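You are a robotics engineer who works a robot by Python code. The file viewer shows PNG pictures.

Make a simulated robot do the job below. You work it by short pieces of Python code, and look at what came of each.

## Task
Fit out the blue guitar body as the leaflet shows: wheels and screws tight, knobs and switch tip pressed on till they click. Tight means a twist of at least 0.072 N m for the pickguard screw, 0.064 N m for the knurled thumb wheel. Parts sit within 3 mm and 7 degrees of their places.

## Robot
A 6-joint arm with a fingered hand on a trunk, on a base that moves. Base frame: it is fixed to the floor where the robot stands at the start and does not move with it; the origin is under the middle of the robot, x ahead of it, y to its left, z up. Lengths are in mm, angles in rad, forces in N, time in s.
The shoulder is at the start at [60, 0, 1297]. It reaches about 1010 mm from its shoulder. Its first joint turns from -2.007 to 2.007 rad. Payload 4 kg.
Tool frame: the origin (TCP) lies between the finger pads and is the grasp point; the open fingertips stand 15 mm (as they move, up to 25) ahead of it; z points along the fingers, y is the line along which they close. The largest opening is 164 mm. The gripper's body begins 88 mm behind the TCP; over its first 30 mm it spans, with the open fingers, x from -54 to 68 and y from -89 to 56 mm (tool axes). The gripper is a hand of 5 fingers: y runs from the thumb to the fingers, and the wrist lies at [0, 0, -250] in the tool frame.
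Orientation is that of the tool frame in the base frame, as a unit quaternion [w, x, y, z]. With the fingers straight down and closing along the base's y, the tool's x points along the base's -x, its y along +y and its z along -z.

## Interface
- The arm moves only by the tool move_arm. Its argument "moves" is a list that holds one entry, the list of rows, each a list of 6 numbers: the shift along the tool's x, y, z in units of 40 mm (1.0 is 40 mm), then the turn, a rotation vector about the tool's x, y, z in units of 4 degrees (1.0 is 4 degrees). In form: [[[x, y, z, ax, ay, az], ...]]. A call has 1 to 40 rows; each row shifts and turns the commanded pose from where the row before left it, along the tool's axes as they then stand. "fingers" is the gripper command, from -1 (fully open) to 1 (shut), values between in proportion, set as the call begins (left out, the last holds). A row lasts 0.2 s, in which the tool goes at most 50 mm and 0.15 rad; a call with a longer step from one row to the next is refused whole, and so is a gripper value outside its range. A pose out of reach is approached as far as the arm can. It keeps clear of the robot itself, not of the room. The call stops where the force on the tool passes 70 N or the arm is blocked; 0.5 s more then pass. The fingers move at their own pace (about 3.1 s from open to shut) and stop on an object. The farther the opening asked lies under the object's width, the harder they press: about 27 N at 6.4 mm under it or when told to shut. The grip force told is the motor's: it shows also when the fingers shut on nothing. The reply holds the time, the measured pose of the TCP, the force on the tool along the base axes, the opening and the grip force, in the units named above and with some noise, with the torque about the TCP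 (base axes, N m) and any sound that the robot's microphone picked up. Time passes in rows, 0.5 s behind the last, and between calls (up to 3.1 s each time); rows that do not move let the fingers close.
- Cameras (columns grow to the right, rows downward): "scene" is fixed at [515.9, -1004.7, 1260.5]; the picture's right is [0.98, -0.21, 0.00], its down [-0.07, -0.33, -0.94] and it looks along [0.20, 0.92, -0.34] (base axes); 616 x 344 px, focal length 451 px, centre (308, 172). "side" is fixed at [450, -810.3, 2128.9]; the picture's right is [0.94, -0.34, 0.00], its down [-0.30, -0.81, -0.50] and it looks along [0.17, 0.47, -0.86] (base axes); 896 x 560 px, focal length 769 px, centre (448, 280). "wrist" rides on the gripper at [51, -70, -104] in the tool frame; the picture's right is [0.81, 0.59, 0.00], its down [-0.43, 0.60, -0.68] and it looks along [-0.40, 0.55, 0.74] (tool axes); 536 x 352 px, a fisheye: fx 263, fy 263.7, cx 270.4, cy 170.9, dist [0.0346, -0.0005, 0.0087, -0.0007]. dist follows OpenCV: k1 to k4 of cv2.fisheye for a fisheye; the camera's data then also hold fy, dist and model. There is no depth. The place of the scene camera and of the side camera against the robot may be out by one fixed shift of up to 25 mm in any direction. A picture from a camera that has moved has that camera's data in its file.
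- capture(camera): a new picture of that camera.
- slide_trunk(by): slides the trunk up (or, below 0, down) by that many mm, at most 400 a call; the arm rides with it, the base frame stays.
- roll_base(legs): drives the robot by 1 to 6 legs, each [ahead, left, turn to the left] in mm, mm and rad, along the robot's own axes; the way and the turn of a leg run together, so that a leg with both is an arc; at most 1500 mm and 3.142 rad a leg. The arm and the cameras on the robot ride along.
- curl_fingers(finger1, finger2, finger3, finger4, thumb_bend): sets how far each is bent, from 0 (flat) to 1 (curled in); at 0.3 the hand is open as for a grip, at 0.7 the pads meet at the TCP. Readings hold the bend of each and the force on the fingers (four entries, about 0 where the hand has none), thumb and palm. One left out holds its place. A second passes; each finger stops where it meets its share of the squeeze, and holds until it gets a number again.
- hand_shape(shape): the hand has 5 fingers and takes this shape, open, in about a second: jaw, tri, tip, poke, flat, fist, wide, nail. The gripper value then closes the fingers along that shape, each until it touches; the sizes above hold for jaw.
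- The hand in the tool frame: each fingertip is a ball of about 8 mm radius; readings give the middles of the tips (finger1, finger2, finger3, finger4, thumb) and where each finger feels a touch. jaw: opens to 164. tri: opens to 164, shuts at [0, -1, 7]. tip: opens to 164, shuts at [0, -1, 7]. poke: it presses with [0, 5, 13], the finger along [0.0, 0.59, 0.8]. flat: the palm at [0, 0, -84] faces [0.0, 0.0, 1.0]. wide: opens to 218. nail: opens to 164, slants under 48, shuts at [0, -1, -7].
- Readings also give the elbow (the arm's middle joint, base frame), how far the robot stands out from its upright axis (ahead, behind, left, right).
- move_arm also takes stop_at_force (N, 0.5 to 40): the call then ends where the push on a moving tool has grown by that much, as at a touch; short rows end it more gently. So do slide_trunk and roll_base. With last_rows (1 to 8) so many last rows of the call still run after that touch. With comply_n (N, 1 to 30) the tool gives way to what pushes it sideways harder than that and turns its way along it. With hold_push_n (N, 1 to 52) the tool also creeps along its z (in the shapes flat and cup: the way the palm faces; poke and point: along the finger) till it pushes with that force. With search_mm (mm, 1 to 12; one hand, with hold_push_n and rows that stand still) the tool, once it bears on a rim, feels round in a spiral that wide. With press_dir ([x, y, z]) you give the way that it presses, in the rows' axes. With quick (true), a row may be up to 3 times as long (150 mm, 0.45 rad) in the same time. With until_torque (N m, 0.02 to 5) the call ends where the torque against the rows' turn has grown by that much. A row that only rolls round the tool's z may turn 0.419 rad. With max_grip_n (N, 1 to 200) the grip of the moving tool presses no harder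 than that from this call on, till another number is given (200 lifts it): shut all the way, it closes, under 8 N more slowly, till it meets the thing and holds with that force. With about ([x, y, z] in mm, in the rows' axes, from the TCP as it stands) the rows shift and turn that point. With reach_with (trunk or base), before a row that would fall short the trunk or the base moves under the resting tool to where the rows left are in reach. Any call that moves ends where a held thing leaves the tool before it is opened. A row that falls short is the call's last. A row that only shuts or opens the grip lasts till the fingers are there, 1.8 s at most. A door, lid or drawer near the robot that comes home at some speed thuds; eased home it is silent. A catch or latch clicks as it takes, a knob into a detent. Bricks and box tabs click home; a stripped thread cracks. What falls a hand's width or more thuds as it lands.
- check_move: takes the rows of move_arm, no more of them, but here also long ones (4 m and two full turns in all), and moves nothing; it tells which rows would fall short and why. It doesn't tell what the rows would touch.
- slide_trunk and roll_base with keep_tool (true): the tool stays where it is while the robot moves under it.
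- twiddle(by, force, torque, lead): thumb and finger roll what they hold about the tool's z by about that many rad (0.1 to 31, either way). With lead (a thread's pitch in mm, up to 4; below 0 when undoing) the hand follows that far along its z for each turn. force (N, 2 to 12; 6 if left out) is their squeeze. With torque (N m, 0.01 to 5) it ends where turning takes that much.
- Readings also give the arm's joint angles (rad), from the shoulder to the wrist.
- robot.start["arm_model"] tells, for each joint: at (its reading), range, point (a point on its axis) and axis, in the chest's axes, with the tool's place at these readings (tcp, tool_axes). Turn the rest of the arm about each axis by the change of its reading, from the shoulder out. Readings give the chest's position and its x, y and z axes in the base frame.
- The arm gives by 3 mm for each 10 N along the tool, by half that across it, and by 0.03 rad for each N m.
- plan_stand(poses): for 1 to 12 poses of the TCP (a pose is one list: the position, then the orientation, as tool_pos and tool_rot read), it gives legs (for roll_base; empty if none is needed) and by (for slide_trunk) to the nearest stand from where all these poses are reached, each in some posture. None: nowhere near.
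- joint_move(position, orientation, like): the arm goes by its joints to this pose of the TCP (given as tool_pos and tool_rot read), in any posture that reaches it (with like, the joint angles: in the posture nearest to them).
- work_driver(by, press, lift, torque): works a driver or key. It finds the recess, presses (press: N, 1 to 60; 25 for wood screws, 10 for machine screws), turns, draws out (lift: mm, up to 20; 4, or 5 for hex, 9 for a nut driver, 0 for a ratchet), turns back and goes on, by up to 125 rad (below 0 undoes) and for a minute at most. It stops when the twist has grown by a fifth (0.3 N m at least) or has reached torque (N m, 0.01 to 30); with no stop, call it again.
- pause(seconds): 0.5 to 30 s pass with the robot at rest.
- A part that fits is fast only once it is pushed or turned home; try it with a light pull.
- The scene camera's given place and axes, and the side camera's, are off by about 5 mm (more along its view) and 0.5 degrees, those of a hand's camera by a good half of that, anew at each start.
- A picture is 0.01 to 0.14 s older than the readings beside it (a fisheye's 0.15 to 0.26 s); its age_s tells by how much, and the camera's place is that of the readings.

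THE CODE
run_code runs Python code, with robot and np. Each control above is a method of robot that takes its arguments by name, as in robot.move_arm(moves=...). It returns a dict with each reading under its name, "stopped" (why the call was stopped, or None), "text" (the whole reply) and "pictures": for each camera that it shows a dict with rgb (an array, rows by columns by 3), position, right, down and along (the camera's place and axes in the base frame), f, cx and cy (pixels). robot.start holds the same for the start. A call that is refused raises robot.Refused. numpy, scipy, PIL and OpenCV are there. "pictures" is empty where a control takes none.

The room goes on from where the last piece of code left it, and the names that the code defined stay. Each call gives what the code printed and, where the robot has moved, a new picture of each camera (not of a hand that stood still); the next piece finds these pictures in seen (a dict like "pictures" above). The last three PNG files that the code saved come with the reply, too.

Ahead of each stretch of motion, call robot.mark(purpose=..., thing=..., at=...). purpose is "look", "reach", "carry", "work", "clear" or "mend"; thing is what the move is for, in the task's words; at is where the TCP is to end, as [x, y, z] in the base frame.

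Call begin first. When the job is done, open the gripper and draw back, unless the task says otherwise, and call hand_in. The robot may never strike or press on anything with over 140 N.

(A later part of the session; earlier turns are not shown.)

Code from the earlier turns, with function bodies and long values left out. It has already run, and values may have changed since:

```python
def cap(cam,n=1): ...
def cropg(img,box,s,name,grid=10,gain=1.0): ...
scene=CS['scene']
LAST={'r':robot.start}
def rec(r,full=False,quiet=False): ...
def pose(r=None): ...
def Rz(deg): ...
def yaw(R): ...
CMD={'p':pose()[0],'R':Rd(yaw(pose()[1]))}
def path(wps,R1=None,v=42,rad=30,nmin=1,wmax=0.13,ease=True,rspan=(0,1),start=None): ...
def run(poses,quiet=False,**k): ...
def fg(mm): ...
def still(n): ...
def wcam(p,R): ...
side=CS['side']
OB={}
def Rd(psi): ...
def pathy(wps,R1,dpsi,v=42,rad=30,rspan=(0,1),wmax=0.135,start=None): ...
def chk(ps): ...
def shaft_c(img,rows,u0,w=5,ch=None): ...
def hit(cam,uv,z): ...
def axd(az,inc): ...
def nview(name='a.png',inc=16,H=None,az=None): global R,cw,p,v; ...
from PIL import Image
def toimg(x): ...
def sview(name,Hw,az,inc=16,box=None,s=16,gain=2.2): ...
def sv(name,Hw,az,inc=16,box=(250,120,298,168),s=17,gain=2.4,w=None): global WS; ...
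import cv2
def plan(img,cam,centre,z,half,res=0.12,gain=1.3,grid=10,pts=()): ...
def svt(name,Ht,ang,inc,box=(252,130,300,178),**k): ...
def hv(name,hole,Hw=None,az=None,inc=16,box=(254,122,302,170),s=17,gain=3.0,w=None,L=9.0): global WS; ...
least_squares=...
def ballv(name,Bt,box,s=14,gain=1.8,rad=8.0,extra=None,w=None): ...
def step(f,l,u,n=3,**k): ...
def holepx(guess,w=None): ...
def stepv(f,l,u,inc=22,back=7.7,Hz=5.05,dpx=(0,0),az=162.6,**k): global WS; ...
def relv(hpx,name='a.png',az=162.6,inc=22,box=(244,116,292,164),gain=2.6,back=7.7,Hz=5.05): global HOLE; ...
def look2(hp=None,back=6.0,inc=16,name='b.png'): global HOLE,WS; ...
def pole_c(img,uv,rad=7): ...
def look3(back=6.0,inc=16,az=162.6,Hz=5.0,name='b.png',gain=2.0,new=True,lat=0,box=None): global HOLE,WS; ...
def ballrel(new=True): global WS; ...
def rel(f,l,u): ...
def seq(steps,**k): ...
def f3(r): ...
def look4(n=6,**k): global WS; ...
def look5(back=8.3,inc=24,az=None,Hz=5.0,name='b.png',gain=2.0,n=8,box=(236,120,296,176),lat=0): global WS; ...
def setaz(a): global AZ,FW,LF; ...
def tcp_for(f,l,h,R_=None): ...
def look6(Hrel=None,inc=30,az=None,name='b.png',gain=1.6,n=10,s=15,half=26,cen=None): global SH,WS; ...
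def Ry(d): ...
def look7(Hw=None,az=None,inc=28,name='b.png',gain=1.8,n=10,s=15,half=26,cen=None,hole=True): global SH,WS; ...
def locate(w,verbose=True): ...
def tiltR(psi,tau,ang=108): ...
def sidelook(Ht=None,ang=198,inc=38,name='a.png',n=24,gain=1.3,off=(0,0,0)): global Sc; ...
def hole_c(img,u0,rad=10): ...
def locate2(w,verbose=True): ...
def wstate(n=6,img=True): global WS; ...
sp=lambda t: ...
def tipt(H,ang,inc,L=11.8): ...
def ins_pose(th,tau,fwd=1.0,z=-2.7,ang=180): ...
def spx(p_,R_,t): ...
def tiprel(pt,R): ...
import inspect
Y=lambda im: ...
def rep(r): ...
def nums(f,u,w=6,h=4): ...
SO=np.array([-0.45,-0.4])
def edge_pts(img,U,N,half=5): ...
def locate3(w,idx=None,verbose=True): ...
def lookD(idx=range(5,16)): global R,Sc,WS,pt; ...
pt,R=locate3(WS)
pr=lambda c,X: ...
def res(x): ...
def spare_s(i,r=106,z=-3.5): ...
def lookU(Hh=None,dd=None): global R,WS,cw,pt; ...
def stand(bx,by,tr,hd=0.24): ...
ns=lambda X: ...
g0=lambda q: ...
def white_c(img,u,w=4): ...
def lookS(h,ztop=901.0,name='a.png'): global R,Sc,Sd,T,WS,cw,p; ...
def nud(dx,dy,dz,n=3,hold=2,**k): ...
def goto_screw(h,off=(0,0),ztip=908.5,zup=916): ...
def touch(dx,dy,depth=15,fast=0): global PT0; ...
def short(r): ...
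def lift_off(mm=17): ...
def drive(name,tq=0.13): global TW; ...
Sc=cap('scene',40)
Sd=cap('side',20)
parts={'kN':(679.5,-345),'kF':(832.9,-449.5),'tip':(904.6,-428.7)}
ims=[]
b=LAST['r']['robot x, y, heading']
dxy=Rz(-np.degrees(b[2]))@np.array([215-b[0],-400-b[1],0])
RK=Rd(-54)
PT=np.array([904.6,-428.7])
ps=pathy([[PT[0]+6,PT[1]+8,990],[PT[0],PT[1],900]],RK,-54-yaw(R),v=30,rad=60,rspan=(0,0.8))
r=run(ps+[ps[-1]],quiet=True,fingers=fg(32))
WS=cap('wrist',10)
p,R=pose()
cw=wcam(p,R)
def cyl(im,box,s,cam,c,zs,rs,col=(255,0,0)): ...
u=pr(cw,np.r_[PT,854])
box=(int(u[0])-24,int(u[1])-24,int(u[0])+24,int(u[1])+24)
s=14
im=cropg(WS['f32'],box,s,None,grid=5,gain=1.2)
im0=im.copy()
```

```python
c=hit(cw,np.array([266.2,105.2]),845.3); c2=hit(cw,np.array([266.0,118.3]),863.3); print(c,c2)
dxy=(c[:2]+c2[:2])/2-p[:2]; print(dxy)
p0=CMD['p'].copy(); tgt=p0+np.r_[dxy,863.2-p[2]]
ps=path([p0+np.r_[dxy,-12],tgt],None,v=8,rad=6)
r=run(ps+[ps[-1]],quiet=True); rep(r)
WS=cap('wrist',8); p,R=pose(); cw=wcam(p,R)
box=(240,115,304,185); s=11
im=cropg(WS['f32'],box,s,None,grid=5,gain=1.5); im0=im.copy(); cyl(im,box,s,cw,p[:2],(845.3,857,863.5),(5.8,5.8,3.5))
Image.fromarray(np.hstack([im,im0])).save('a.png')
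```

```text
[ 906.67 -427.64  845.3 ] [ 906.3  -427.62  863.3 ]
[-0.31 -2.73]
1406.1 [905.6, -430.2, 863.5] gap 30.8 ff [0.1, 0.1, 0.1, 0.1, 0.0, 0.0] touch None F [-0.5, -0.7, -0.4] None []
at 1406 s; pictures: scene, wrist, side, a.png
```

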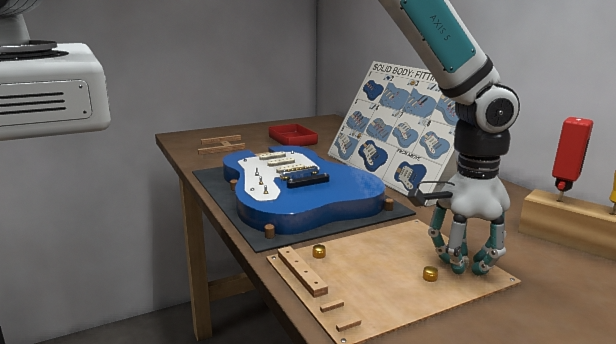

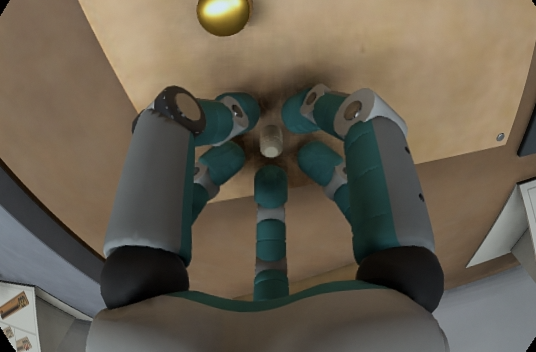

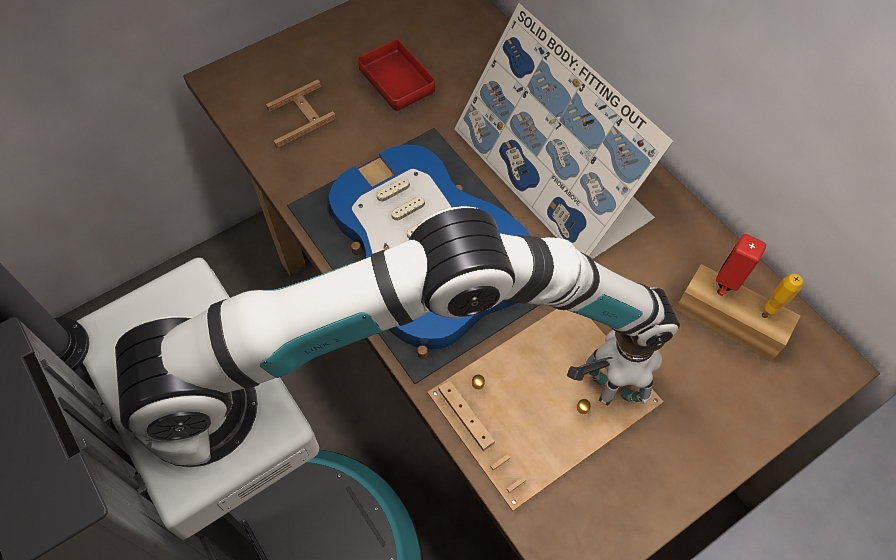

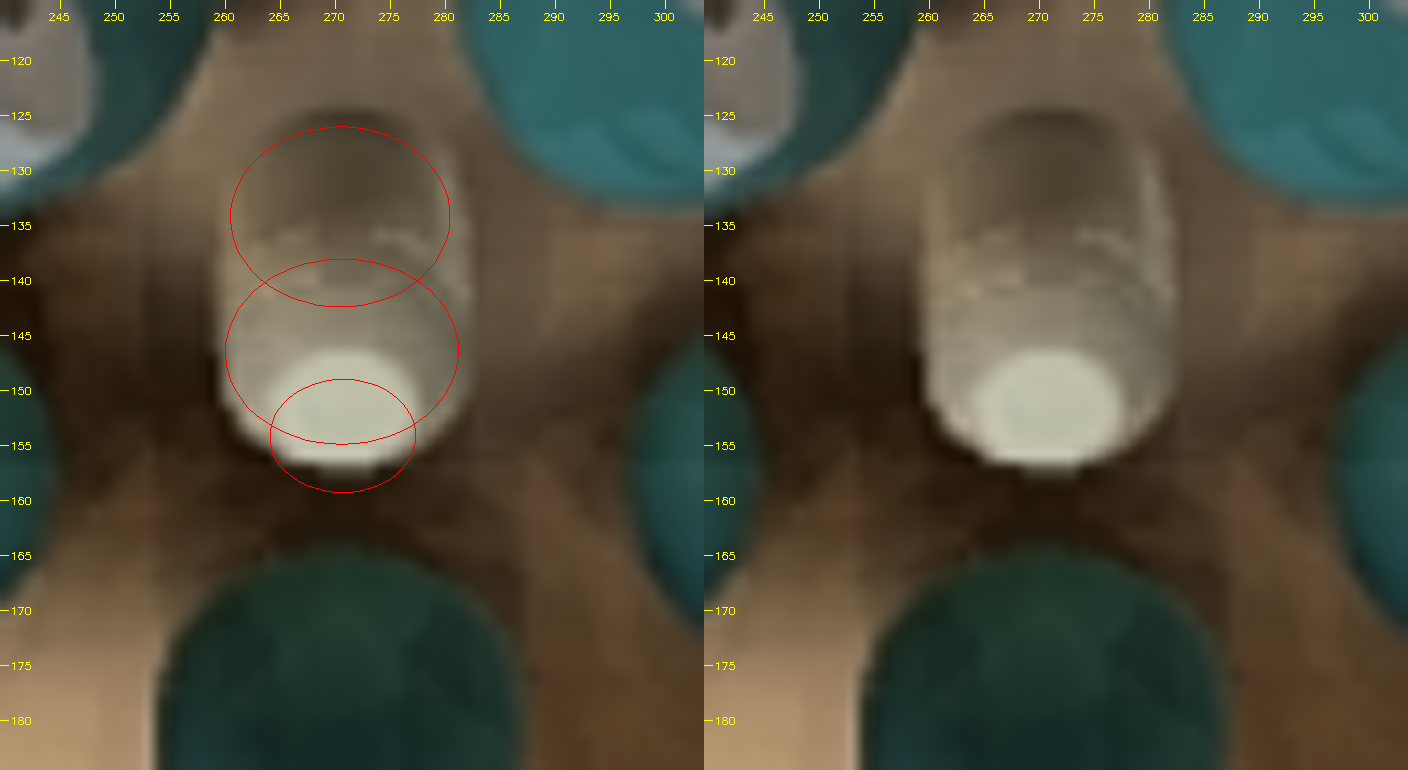

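```python
p0=CMD['p'].copy(); q_=p0+[-0.8,0,-1.5]
r=run([(q_,CMD['R'])]*8,quiet=True,fingers=1,max_grip_n=10); rep(r); print(r['fingertips'])
WS=cap('wrist',8); p,R=pose(); cw=wcam(p,R)
im=cropg(WS['f32'],box,s,None,grid=5,gain=1.8); Image.fromarray(im).save('a.png')
```

```text
1407.9 [904.1, -430.5, 863.3] gap 5.2 ff [9.0, 9.3, 10.8, 8.3, 9.7, 0.0] touch [[6.8, -0.5, 6.4], [4.4, 7.1, 5.6], [-2.9, 4.8, 6.4], [-4.0, -1.2, 6.2], [0.1, -5.2, 6.4]] F [0.4, -0.2, -0.4] None []
[[10.9, -3.9, 6.0], [8.6, 11.4, 7.4], [-7.4, 9.1, 7.0], [-9.3, -3.1, 6.4], [0.1, -9.3, 7.1]]
at 1408 s; pictures: scene, wrist, side, a.png
```

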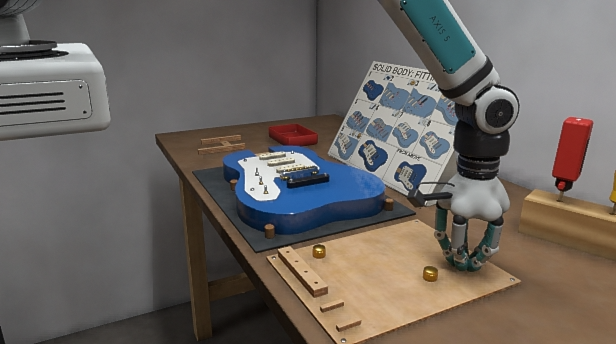

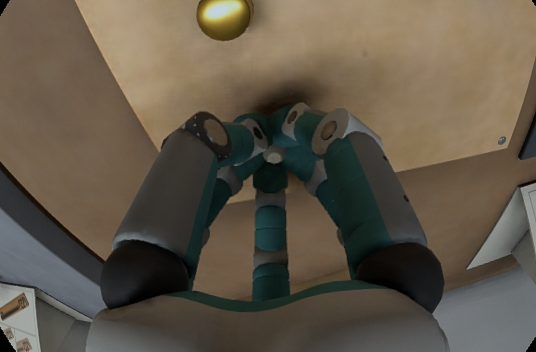

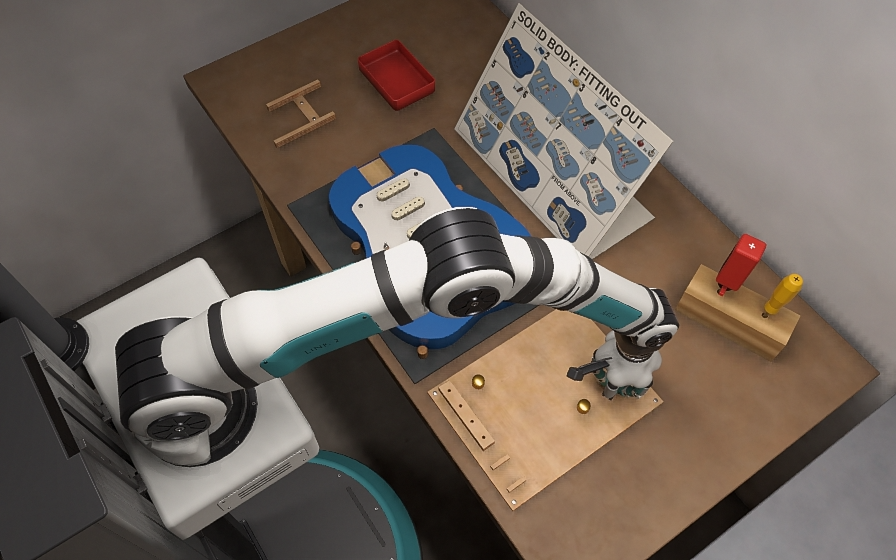

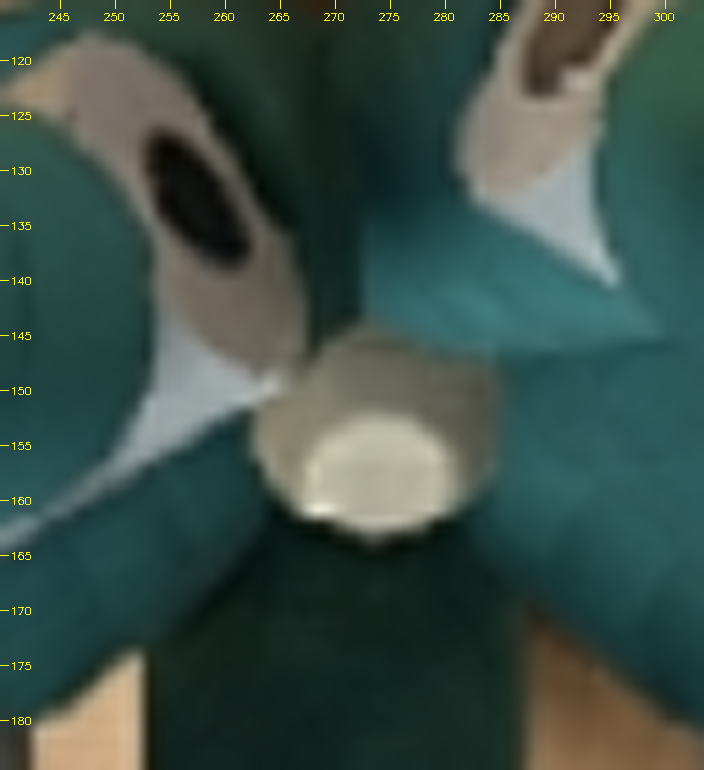

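```python
def tool_hit(uv,zt):
    p,R=pose(); X=hit(wcam(p,R),np.array(uv,float),p[2]-zt); return R.T@(X-p)
print([np.round(tool_hit((274.1,157.5),z),1) for z in (-1.5,-0.5,0.5)], np.round(tool_hit((273.8,151.5),6),1))
PH=np.array([1.1,1.5,17.6])
LV=np.array([607.3,-46.1,909.5]); P1=np.array([609.6,-102.7,909.0]); P2=np.array([613.2,-155.9,909.0])
robot.mark(purpose='carry',thing='switch tip',at=[607,-46,918])
p,R=pose(); print(CMD['p'],p)
off=CMD['p']-p; tgt=LV+[0,0,42]-RK@PH
p0=CMD['p'].copy()
ps=path([p0+[0,0,70],[760,-240,985],tgt+[6,-8,16],tgt],RK,v=38,rad=50)
print(len(ps),[tuple(int(v) for v in np.round(x[0])) for x in ps])
r=run(ps+[ps[-1]],quiet=True); rep(r); print(r['fingertips'])
WS=cap('wrist',10); p,R=pose(); cw=wcam(p,R)
box=(150,60,310,170); s=9
im=cropg(WS['f32'],box,s,None,grid=10,gain=1.2)
for X,r_ in ((LV,1.85),(P1,3),(P2,3)): cyl(im,box,s,cw,X,(X[2],892.4),(r_,4.5))
Image.fromarray(im).save('a.png')
```

```text
[array([ 0.9,  1.9, -1.5]), array([ 0.4,  2.6, -0.5]), array([-0.1,  3.3,  0.5])] [-0.3  3.4  6. ]
[ 903.49 -431.43  863.1 ] [ 904.1 -430.5  863.3]
17 [(903, -431, 872), (903, -431, 901), (893, -417, 932), (872, -389, 945), (850, -360, 953), (828, -330, 960), (806, -301, 968), (784, -272, 976), (761, -242, 982), (738, -213, 985), (715, -184, 985), (692, -155, 985), (668, -125, 985), (645, -96, 985), (622, -67, 983), (609, -51, 975), (607, -48, 969)]
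1412.5 [605.6, -46.7, 966.7] gap 5.4 ff [10.5, 11.1, 12.0, 8.2, 8.8, 0.0] touch [[7.1, 0.2, 7.3], [5.0, 7.1, 6.2], [-2.8, 6.3, 5.6], [-4.7, -1.0, 6.1], [0.1, -3.6, 5.9]] F [-1.3, 0.4, -0.2] None []
[[11.2, -4.3, 6.8], [8.6, 11.4, 7.4], [-6.4, 9.0, 6.6], [-8.6, -2.7, 6.7], [0.1, -9.5, 5.2]]
at 1413 s; pictures: scene, wrist, side, a.png
```

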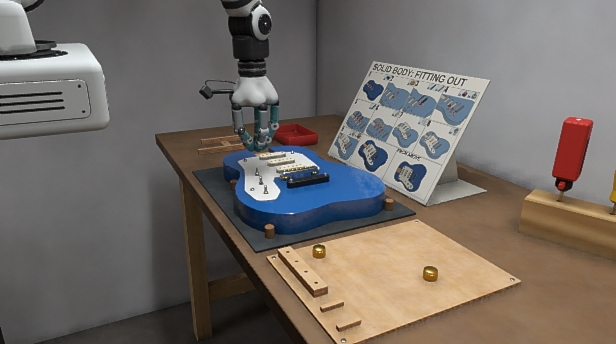

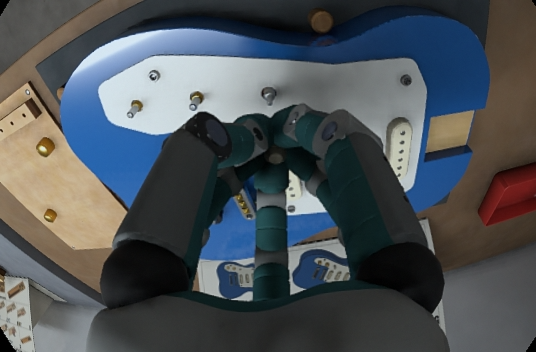

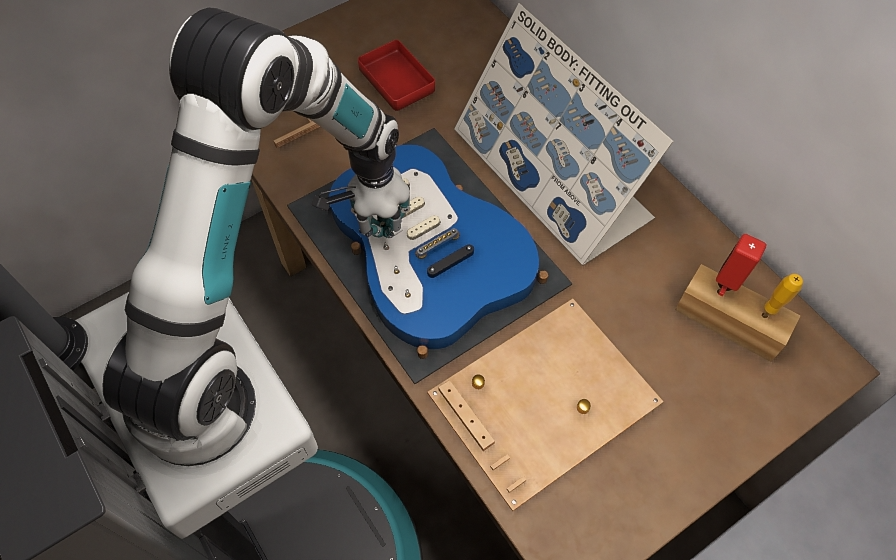

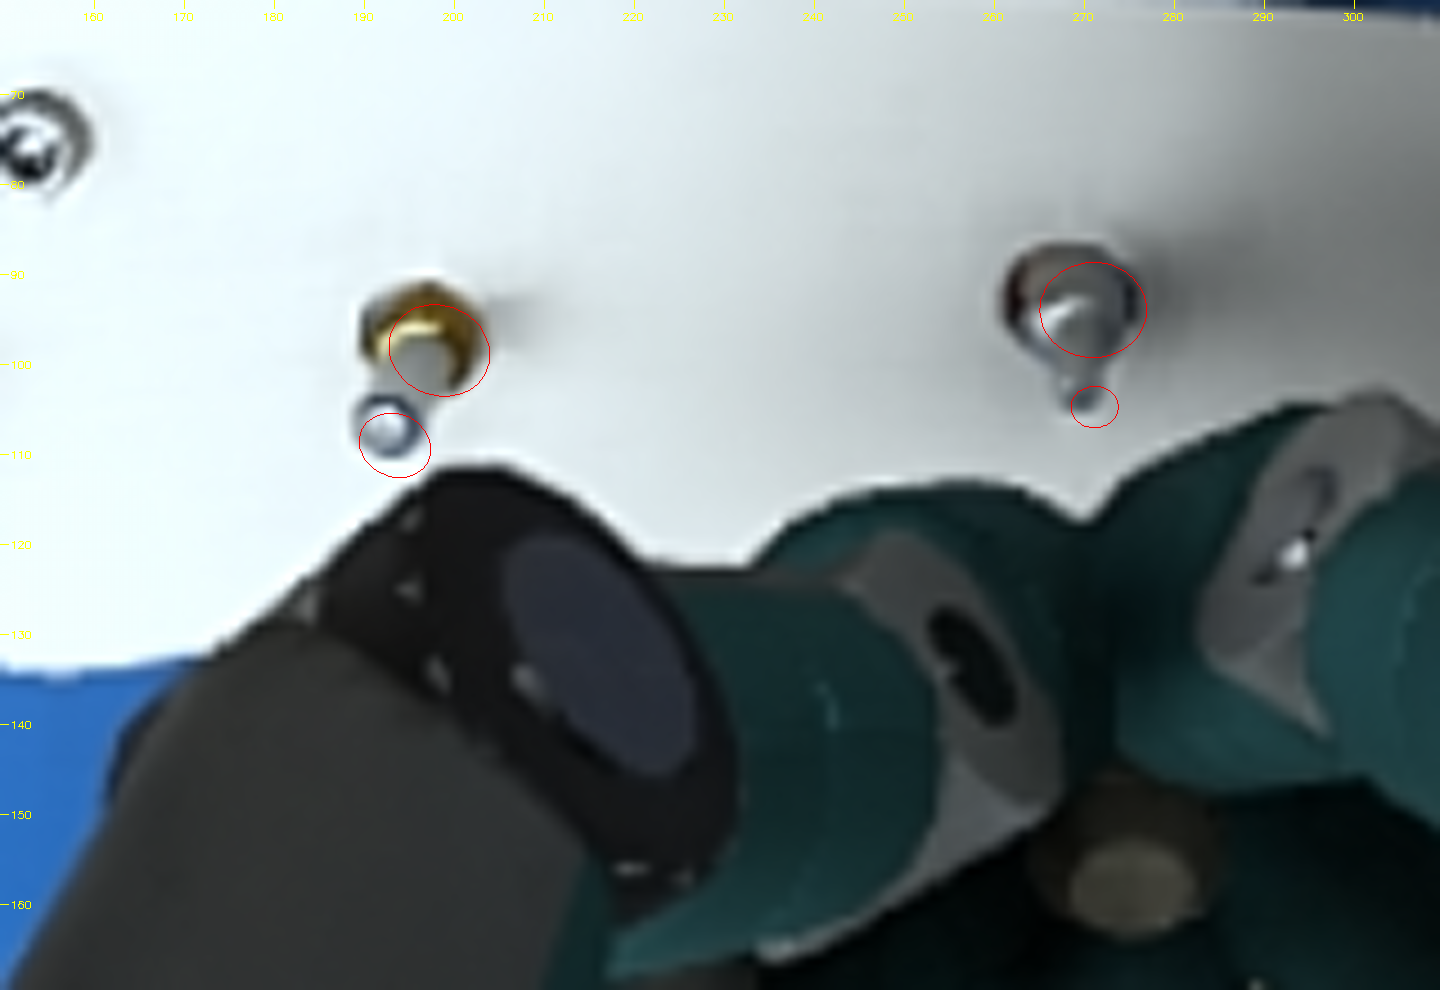

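```python
W_l=WS; p,R=pose(); cw=wcam(p,R)
# where the hand truly is: pot shaft and lever against their known places
dl=np.mean([LV-hit(cw,np.array([270.0,103.0]),LV[2]),P1-hit(cw,np.array([192.7,106.8]),P1[2])],0); print('shift',dl)
P_l,R_l=p+dl,R.copy(); cw=wcam(P_l,R_l)
g=cv2.GaussianBlur(WS['f32'][...,0],(0,0),0.8); m=(g>95).astype(np.uint8)
n_,lab=cv2.connectedComponents(m); m=(lab==lab[80,230]).astype(np.uint8)
ct=max(cv2.findContours(m,cv2.RETR_EXTERNAL,cv2.CHAIN_APPROX_NONE)[0],key=len)[:,0].astype(float)
from scipy.ndimage import gaussian_filter1d
cs=gaussian_filter1d(ct,3,axis=0,mode='wrap'); Tn=np.gradient(cs,axis=0); Nn=np.stack([Tn[:,1],-Tn[:,0]],1); Nn/=np.linalg.norm(Nn,axis=1)[:,None]
sel=[i for i in range(0,len(cs),10) if (cs[i,1]<72 or (cs[i,0]<125 and cs[i,1]<118) or (cs[i,0]>415 and cs[i,1]<125))]
if m[int(round(cs[sel[0],1]+3*Nn[sel[0],1])),int(round(cs[sel[0],0]+3*Nn[sel[0],0]))]==0: Nn=-Nn
e=edge_pts(WS['f32'],cs[sel],Nn[sel],half=3)
U0=cs[sel]+Nn[sel]*e[:,:1]
OUT2=np.array([hit(cw,u,892.4) for u in U0]); IN2=np.array([hit(cw,u+3*n,892.4) for u,n in zip(U0,Nn[sel])]); TA2=np.array([hit(cw,u+3*np.array([n[1],-n[0]]),892.4) for u,n in zip(U0,Nn[sel])])
def locate4(w,d0=(1.0,0.5),verbose=True,show=None):
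    p,R=pose(); d=np.r_[d0,0.]
    for it in range(3):
        c_=wcam(p+d,R); U=np.asarray(c_.proj(OUT2))[:,:2]; Tt=np.asarray(c_.proj(TA2))[:,:2]-U; N=np.stack([-Tt[:,1],Tt[:,0]],1); N/=np.linalg.norm(N,axis=1)[:,None]
        N*=np.sign(((np.asarray(c_.proj(IN2))[:,:2]-U)*N).sum(1))[:,None]
        ok=(U[:,0]>8)&(U[:,0]<528)&(U[:,1]>8)&(U[:,1]<344)
        with np.errstate(all='ignore'): e=np.full((len(U),2),np.nan); e[ok]=edge_pts(w['f32'],U[ok],N[ok],half=5 if it==0 else 3)
        smp=lambda Q:w['f32'][np.clip(np.round(Q[:,1]).astype(int),0,351),np.clip(np.round(Q[:,0]).astype(int),0,535)]
        V=U+N*np.nan_to_num(e[:,:1]); out=smp(V-5*N)
        ok&=np.isfinite(e[:,0])&(e[:,1]>4)&(out[:,2]>out[:,1]+8)
        fn=lambda x:((np.asarray(wcam(p+np.r_[x,0],R).proj(OUT2[ok]))[:,:2]-V[ok])*N[ok]).sum(1)
        o=least_squares(fn,d[:2],loss='soft_l1',f_scale=0.3); d=np.r_[o.x,0]
    sd=np.sqrt(np.diag(np.linalg.inv(o.jac.T@o.jac)))*0.3
    if verbose: print('shift',np.round(d,2),'n',ok.sum(),'rms',np.round(np.sqrt(np.mean(o.fun**2)),2),'sd',np.round(sd,2))
    if show:
        im=cv2.resize(np.clip(w['f32'][:200],0,255).astype(np.uint8),None,fx=3,fy=3,interpolation=cv2.INTER_CUBIC)
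        for q,k in zip(np.asarray(wcam(p+d,R).proj(OUT2))[:,:2],ok): cv2.circle(im,(int(q[0]*3+1.5),int(q[1]*3+1.5)),3,(255,0,0) if k else (255,255,0),1)
        Image.fromarray(im).save(show)
    return p+d,R
print(locate4(WS,show='a.png')[0],P_l)
LVm=hit(cw,np.array([270.0,103.0]),LV[2]); P1m=hit(cw,np.array([192.7,106.8]),P1[2]); print('lever top',LVm,'bush',hit(cw,np.array([269.3,95.5]),898.5),'p1',P1m,hit(cw,np.array([196.4,98.5]),896))
cropg(WS['f32'],(115,85,155,125),16,'b.png',grid=2)
Sc=cap('scene',30); print(shaft_c(Sc['f32'],range(168,172),256,3), pr(scene,LVm)+SO, shaft_c(Sc['f32'],range(177,181),260,3),pr(scene,P1m)+SO)
```

```text
shift [1.59 0.47 0.  ]
shift [1.59 0.47 0.  ] n 42 rms 0.04 sd [0.04 0.1 ]
[607.19 -46.23 966.7 ] [607.19 -46.23 966.7 ]
lever top [607.53 -46.39 909.5 ] bush [607.13 -46.87 898.5 ] p1 [ 609.37 -102.41  909.  ] [ 609.34 -102.62  896.  ]
[[168.   256.32   1.64]
 [169.   256.3    1.6 ]
 [170.   256.35   1.71]
 [171.   256.35   1.7 ]] [256.38 167.34] [[177.   260.02   1.34]
 [178.   260.1    2.82]
 [179.   260.27   2.41]
 [180.   260.45   2.12]] [260.17 175.97]
at 1413 s; pictures: a.png, b.png
```

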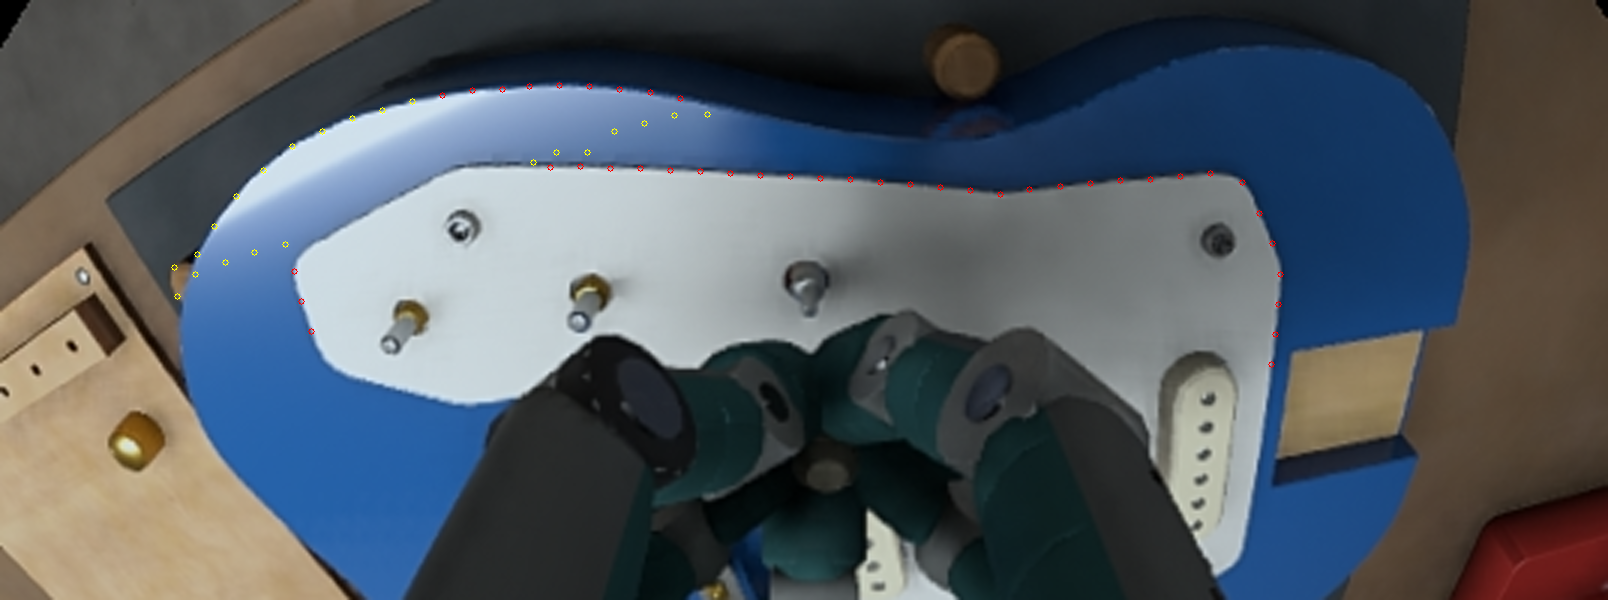

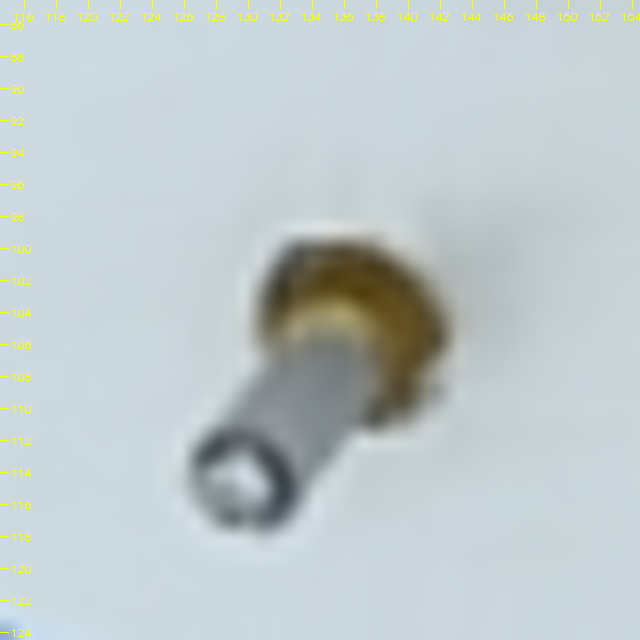

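```python
segs=[((308,322),(299,278),2),((325,240),(435,177),5),((480,167),(970,192),16),((1030,191),(1195,175),6),((1253,198),(1275,250),3),((1281,285),(1273,362),4)]
U0=[];N0=[]
for a_,b_,n in segs:
    a_,b_=np.array(a_)/3-0.5,np.array(b_)/3-0.5; t=(b_-a_)/np.linalg.norm(b_-a_)
    for k in np.linspace(0,1,n): U0.append(a_+(b_-a_)*k); N0.append([-t[1],t[0]])
U0,N0=np.array(U0),np.array(N0); e=edge_pts(W_l['f32'],U0,N0,half=3); print(np.round(e.T,1)); U0=U0+N0*e[:,:1]
cw=wcam(P_l,R_l)
OUT2=np.array([hit(cw,u,892.4) for u in U0]); IN2=np.array([hit(cw,u+3*n,892.4) for u,n in zip(U0,N0)]); TA2=np.array([hit(cw,u+3*np.array([n[1],-n[0]]),892.4) for u,n in zip(U0,N0)])
P2m=hit(cw,np.array([129.7,114.4]),P2[2]); print(P2m)
PH=np.array([1.5,1.6,17.6])
err=P_l+R_l@PH-LVm; print('bottom-lever',err)
p0=CMD['p'].copy(); d=np.r_[-err[:2],4.5-err[2]]
ps=path([p0+d*[1,1,0.4],p0+d],None,v=8,rad=6)
r=run(ps+[ps[-1]]*2,quiet=True); rep(r)
def lookK(target,box=(236,140,284,182)):
    global WS,Sc,pt,R
    WS=cap('wrist',10); pt,R=locate4(WS,show='a.png'); e=pt+R@PH-target; print('bottom-target',np.round(e,2))
    Sc=cap('scene',30); u=pr(scene,target)+SO; print('scene target',np.round(u,2),'bottom',np.round(pr(scene,pt+R@PH)+SO,2))
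    cropg(Sc['f32'],(int(u[0])-16,int(u[1])-16,int(u[0])+17,int(u[1])+12),26,'b.png',grid=2,gain=1.3)
    return e
e=lookK(LVm)
```

```text
[[ 0.2 -1.4 -0.1 -0.5 -0.4  0.2  0.3  0.2 -0.9 -1.2 -1.7 -1.9 -2.3 -2.2 -2.6 -2.  -2.  -2.2 -2.  -1.8 -1.6 -1.1 -0.6 -0.3 -0.4 -0.4 -0.3 -0.4 -0.1 -0.2 -0.2  0.   0.3  0.3  0.2  0.3]
 [17.2 15.2 14.7 11.4 11.1 11.6 11.6 15.6 14.6 15.  15.5 16.1 17.8 14.9 19.9 16.6 15.  14.4 13.9 10.9 11.7  8.7 10.3  9.8 10.3 10.1 11.3 13.5 10.1 14.2 11.4 14.2 12.8 13.3 16.  19. ]]
[ 612.5  -155.62  909.  ]
bottom-lever [ 0.17  2.37 39.61]
1414.5 [606.8, -50.2, 933.1] gap 5.3 ff [10.6, 10.7, 12.0, 7.4, 8.4, 0.0] touch [[6.6, 0.1, 6.2], [5.3, 6.8, 6.2], [-2.7, 6.0, 6.4], [-4.0, -1.0, 5.7], [0.5, -4.1, 6.0]] F [-0.1, 0.1, -0.6] None []
shift [ 0.79 -0.86  0.  ] n 35 rms 0.62 sd [0.06 0.17]
bottom-target [ 0.57 -2.45  6.01]
scene target [256.38 167.34] bottom [256.65 165.14]
at 1415 s; pictures: scene, wrist, side, a.png, b.png
```

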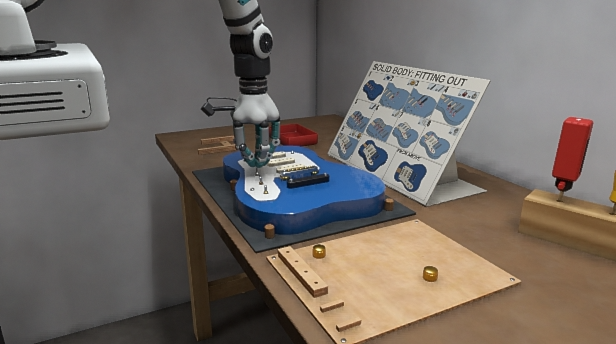

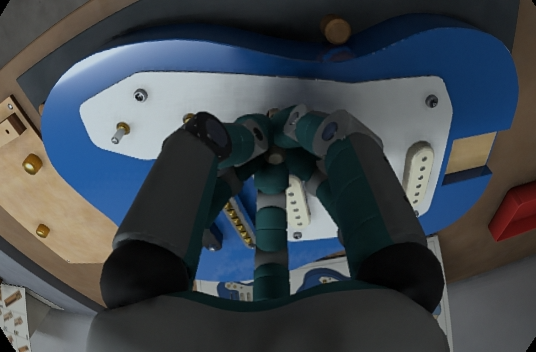

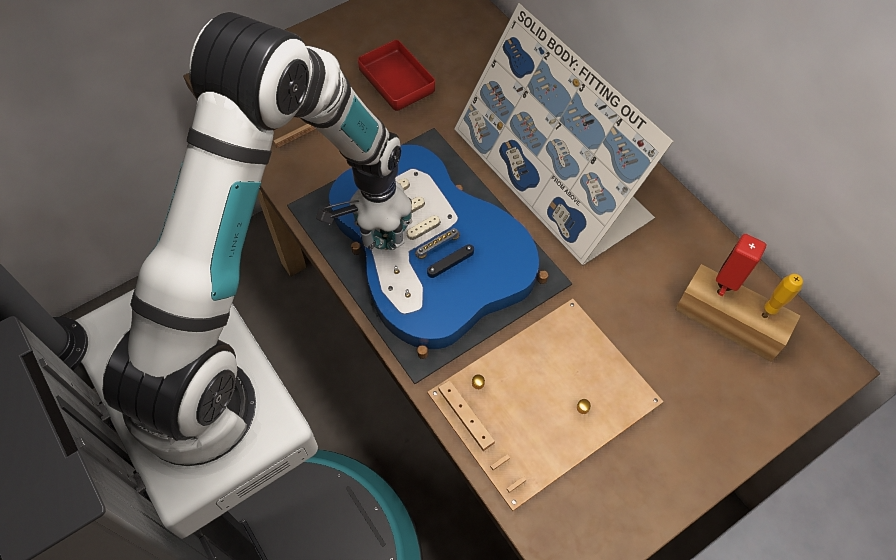

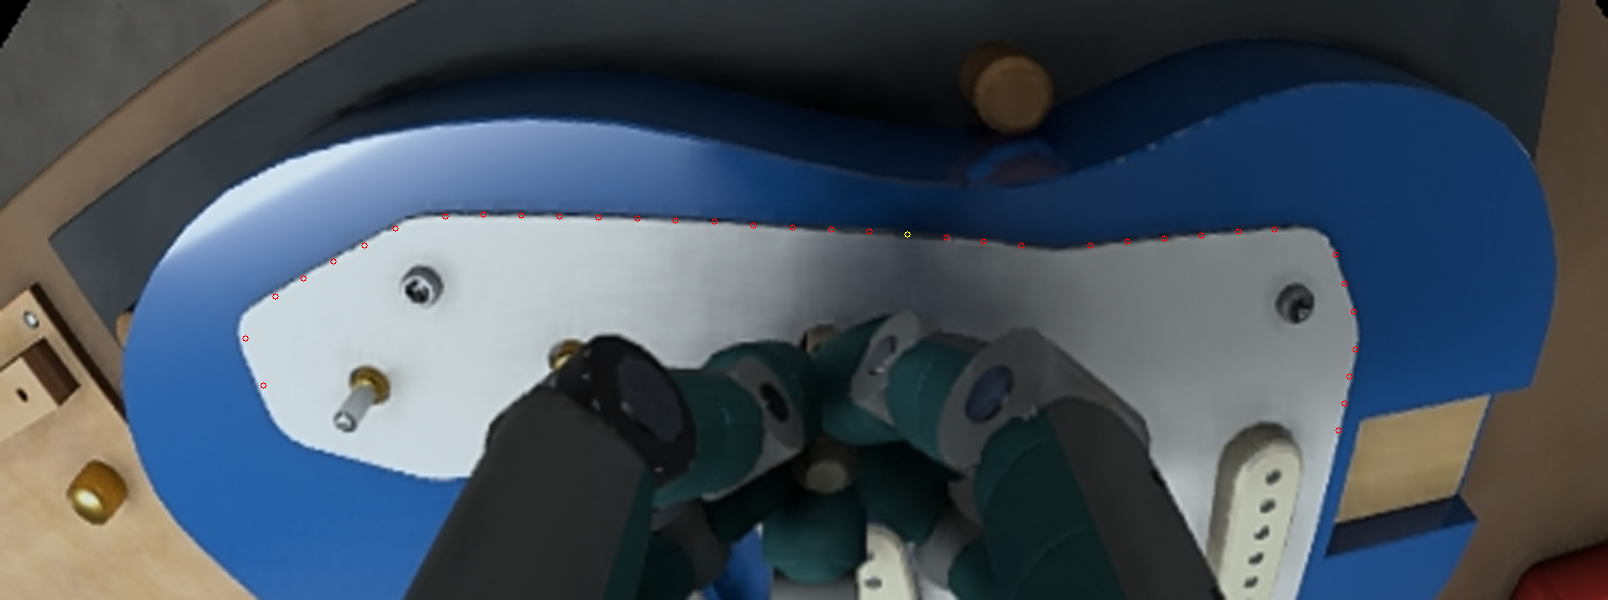

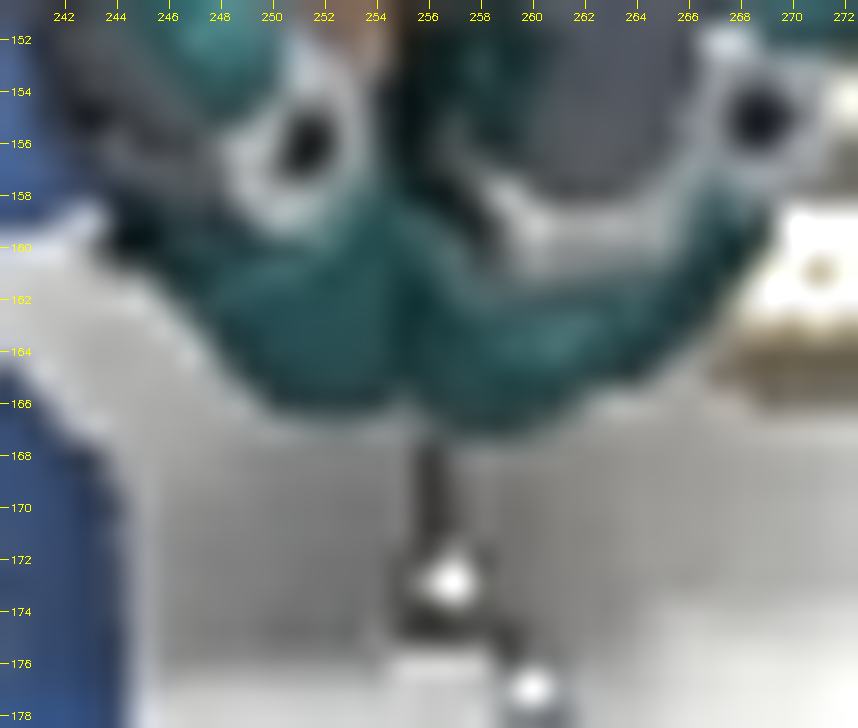

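```python
src=inspect.getsource(locate4).replace("fn=lambda x:((np.asarray(wcam(p+np.r_[x,0],R).proj(OUT2[ok]))[:,:2]-V[ok])*N[ok]).sum(1)","fn=lambda x:np.r_[((np.asarray(wcam(p+x,R).proj(OUT2[ok]))[:,:2]-V[ok])*N[ok]).sum(1),0.2*x[2]]").replace("o=least_squares(fn,d[:2],loss='soft_l1',f_scale=0.3); d=np.r_[o.x,0]","o=least_squares(fn,d,loss='soft_l1',f_scale=0.3); d=o.x")
exec(src)
pt,R=locate4(WS); print(np.round(pt+R@PH-LVm,2)); cw=wcam(pt,R)
box=(255,100,295,172); s=12
im=cropg(WS['f32'],box,s,None,grid=5,gain=2.0); im0=im.copy(); cyl(im,box,s,cw,hit(wcam(P_l,R_l),np.array([268.4,92.7]),892.4),(892.4,),(5.5,))
box2=(100,115,140,155); im2=cropg(WS['f32'],box2,21,None,grid=5); cyl(im2,box2,21,cw,P2m,(909,896),(3,4))
Image.fromarray(np.hstack([im,im0,np.pad(im2,((0,im.shape[0]-im2.shape[0]),(0,0),(0,0)))])).save('a.png')
print([np.round(tool_hit((275.6,158.2),z),1) for z in (-1.5,-0.5)])
```

```text
shift [ 1.24 -0.1  -1.38] n 35 rms 0.28 sd [0.07 0.12 0.14]
[ 1.02 -1.69  4.63]
[array([ 1.2,  2.8, -1.5]), array([ 0.7,  3.5, -0.5])]
at 1415 s; pictures: a.png
```

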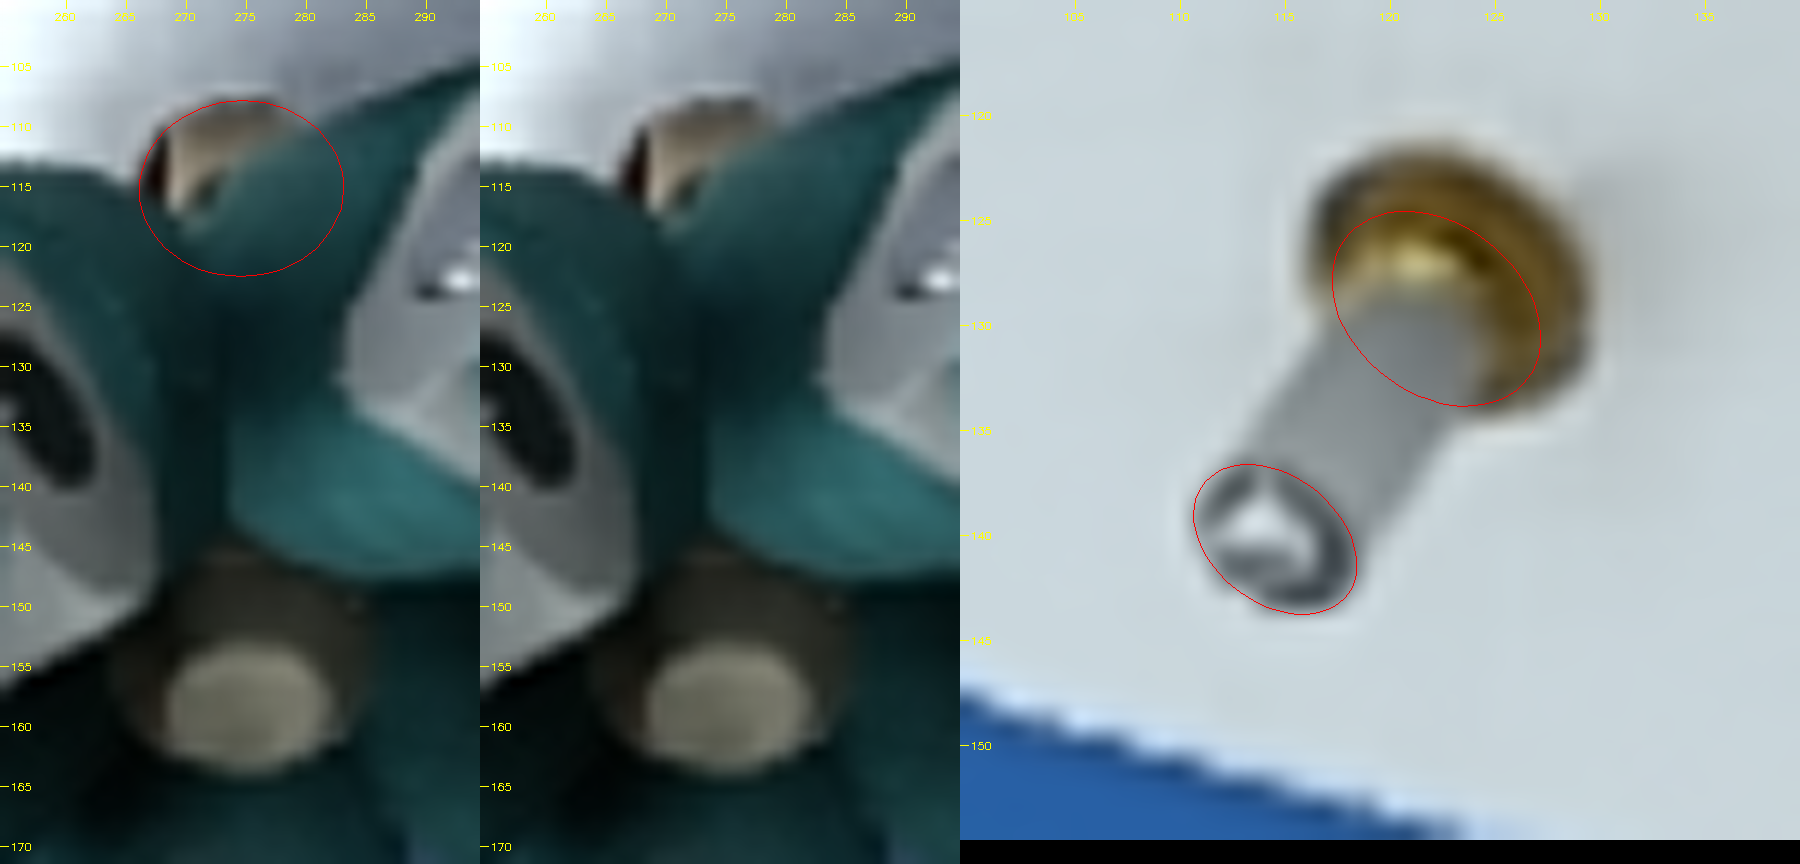

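```python
robot.mark(purpose='work',thing='switch tip',at=[607,-48,917])
p0=CMD['p'].copy(); z0=pose()[0][2]
ps=[(p0+np.array([-0.9,1.7,0])*min(i/2,1)+[0,0,-max(i-1,0)*1.2],CMD['R']) for i in range(1,15)]
r=run(ps,quiet=True,stop_at_force=3); rep(r); print('went',z0-r['tool_pos'][2])
if r['stopped']: CMD['p']=np.array([p0[0]-0.9,p0[1]+1.7,pose()[0][2]])
e=lookK(LVm)
```

```text
1417.0 [605.5, -47.2, 925.8] gap 5.2 ff [10.7, 10.6, 12.3, 7.5, 8.0, 0.0] touch [[7.4, -0.2, 7.3], [5.3, 6.8, 6.3], [-2.9, 5.5, 5.7], [-3.4, -0.9, 6.3], [-0.3, -3.9, 6.1]] F [0.2, 0.7, 2.0] stopped in row 10: the force on the tool changed by as much as was asked; the commanded pose now lies on the row's line, as far along as the tool got []
went 7.300000000000068
shift [ 2.65 -0.03 -1.13] n 36 rms 0.34 sd [0.07 0.11 0.13]
bottom-target [ 1.13  1.37 -2.42]
scene target [256.38 167.34] bottom [256.85 168.12]
at 1417 s; pictures: scene, wrist, side, a.png, b.png
```

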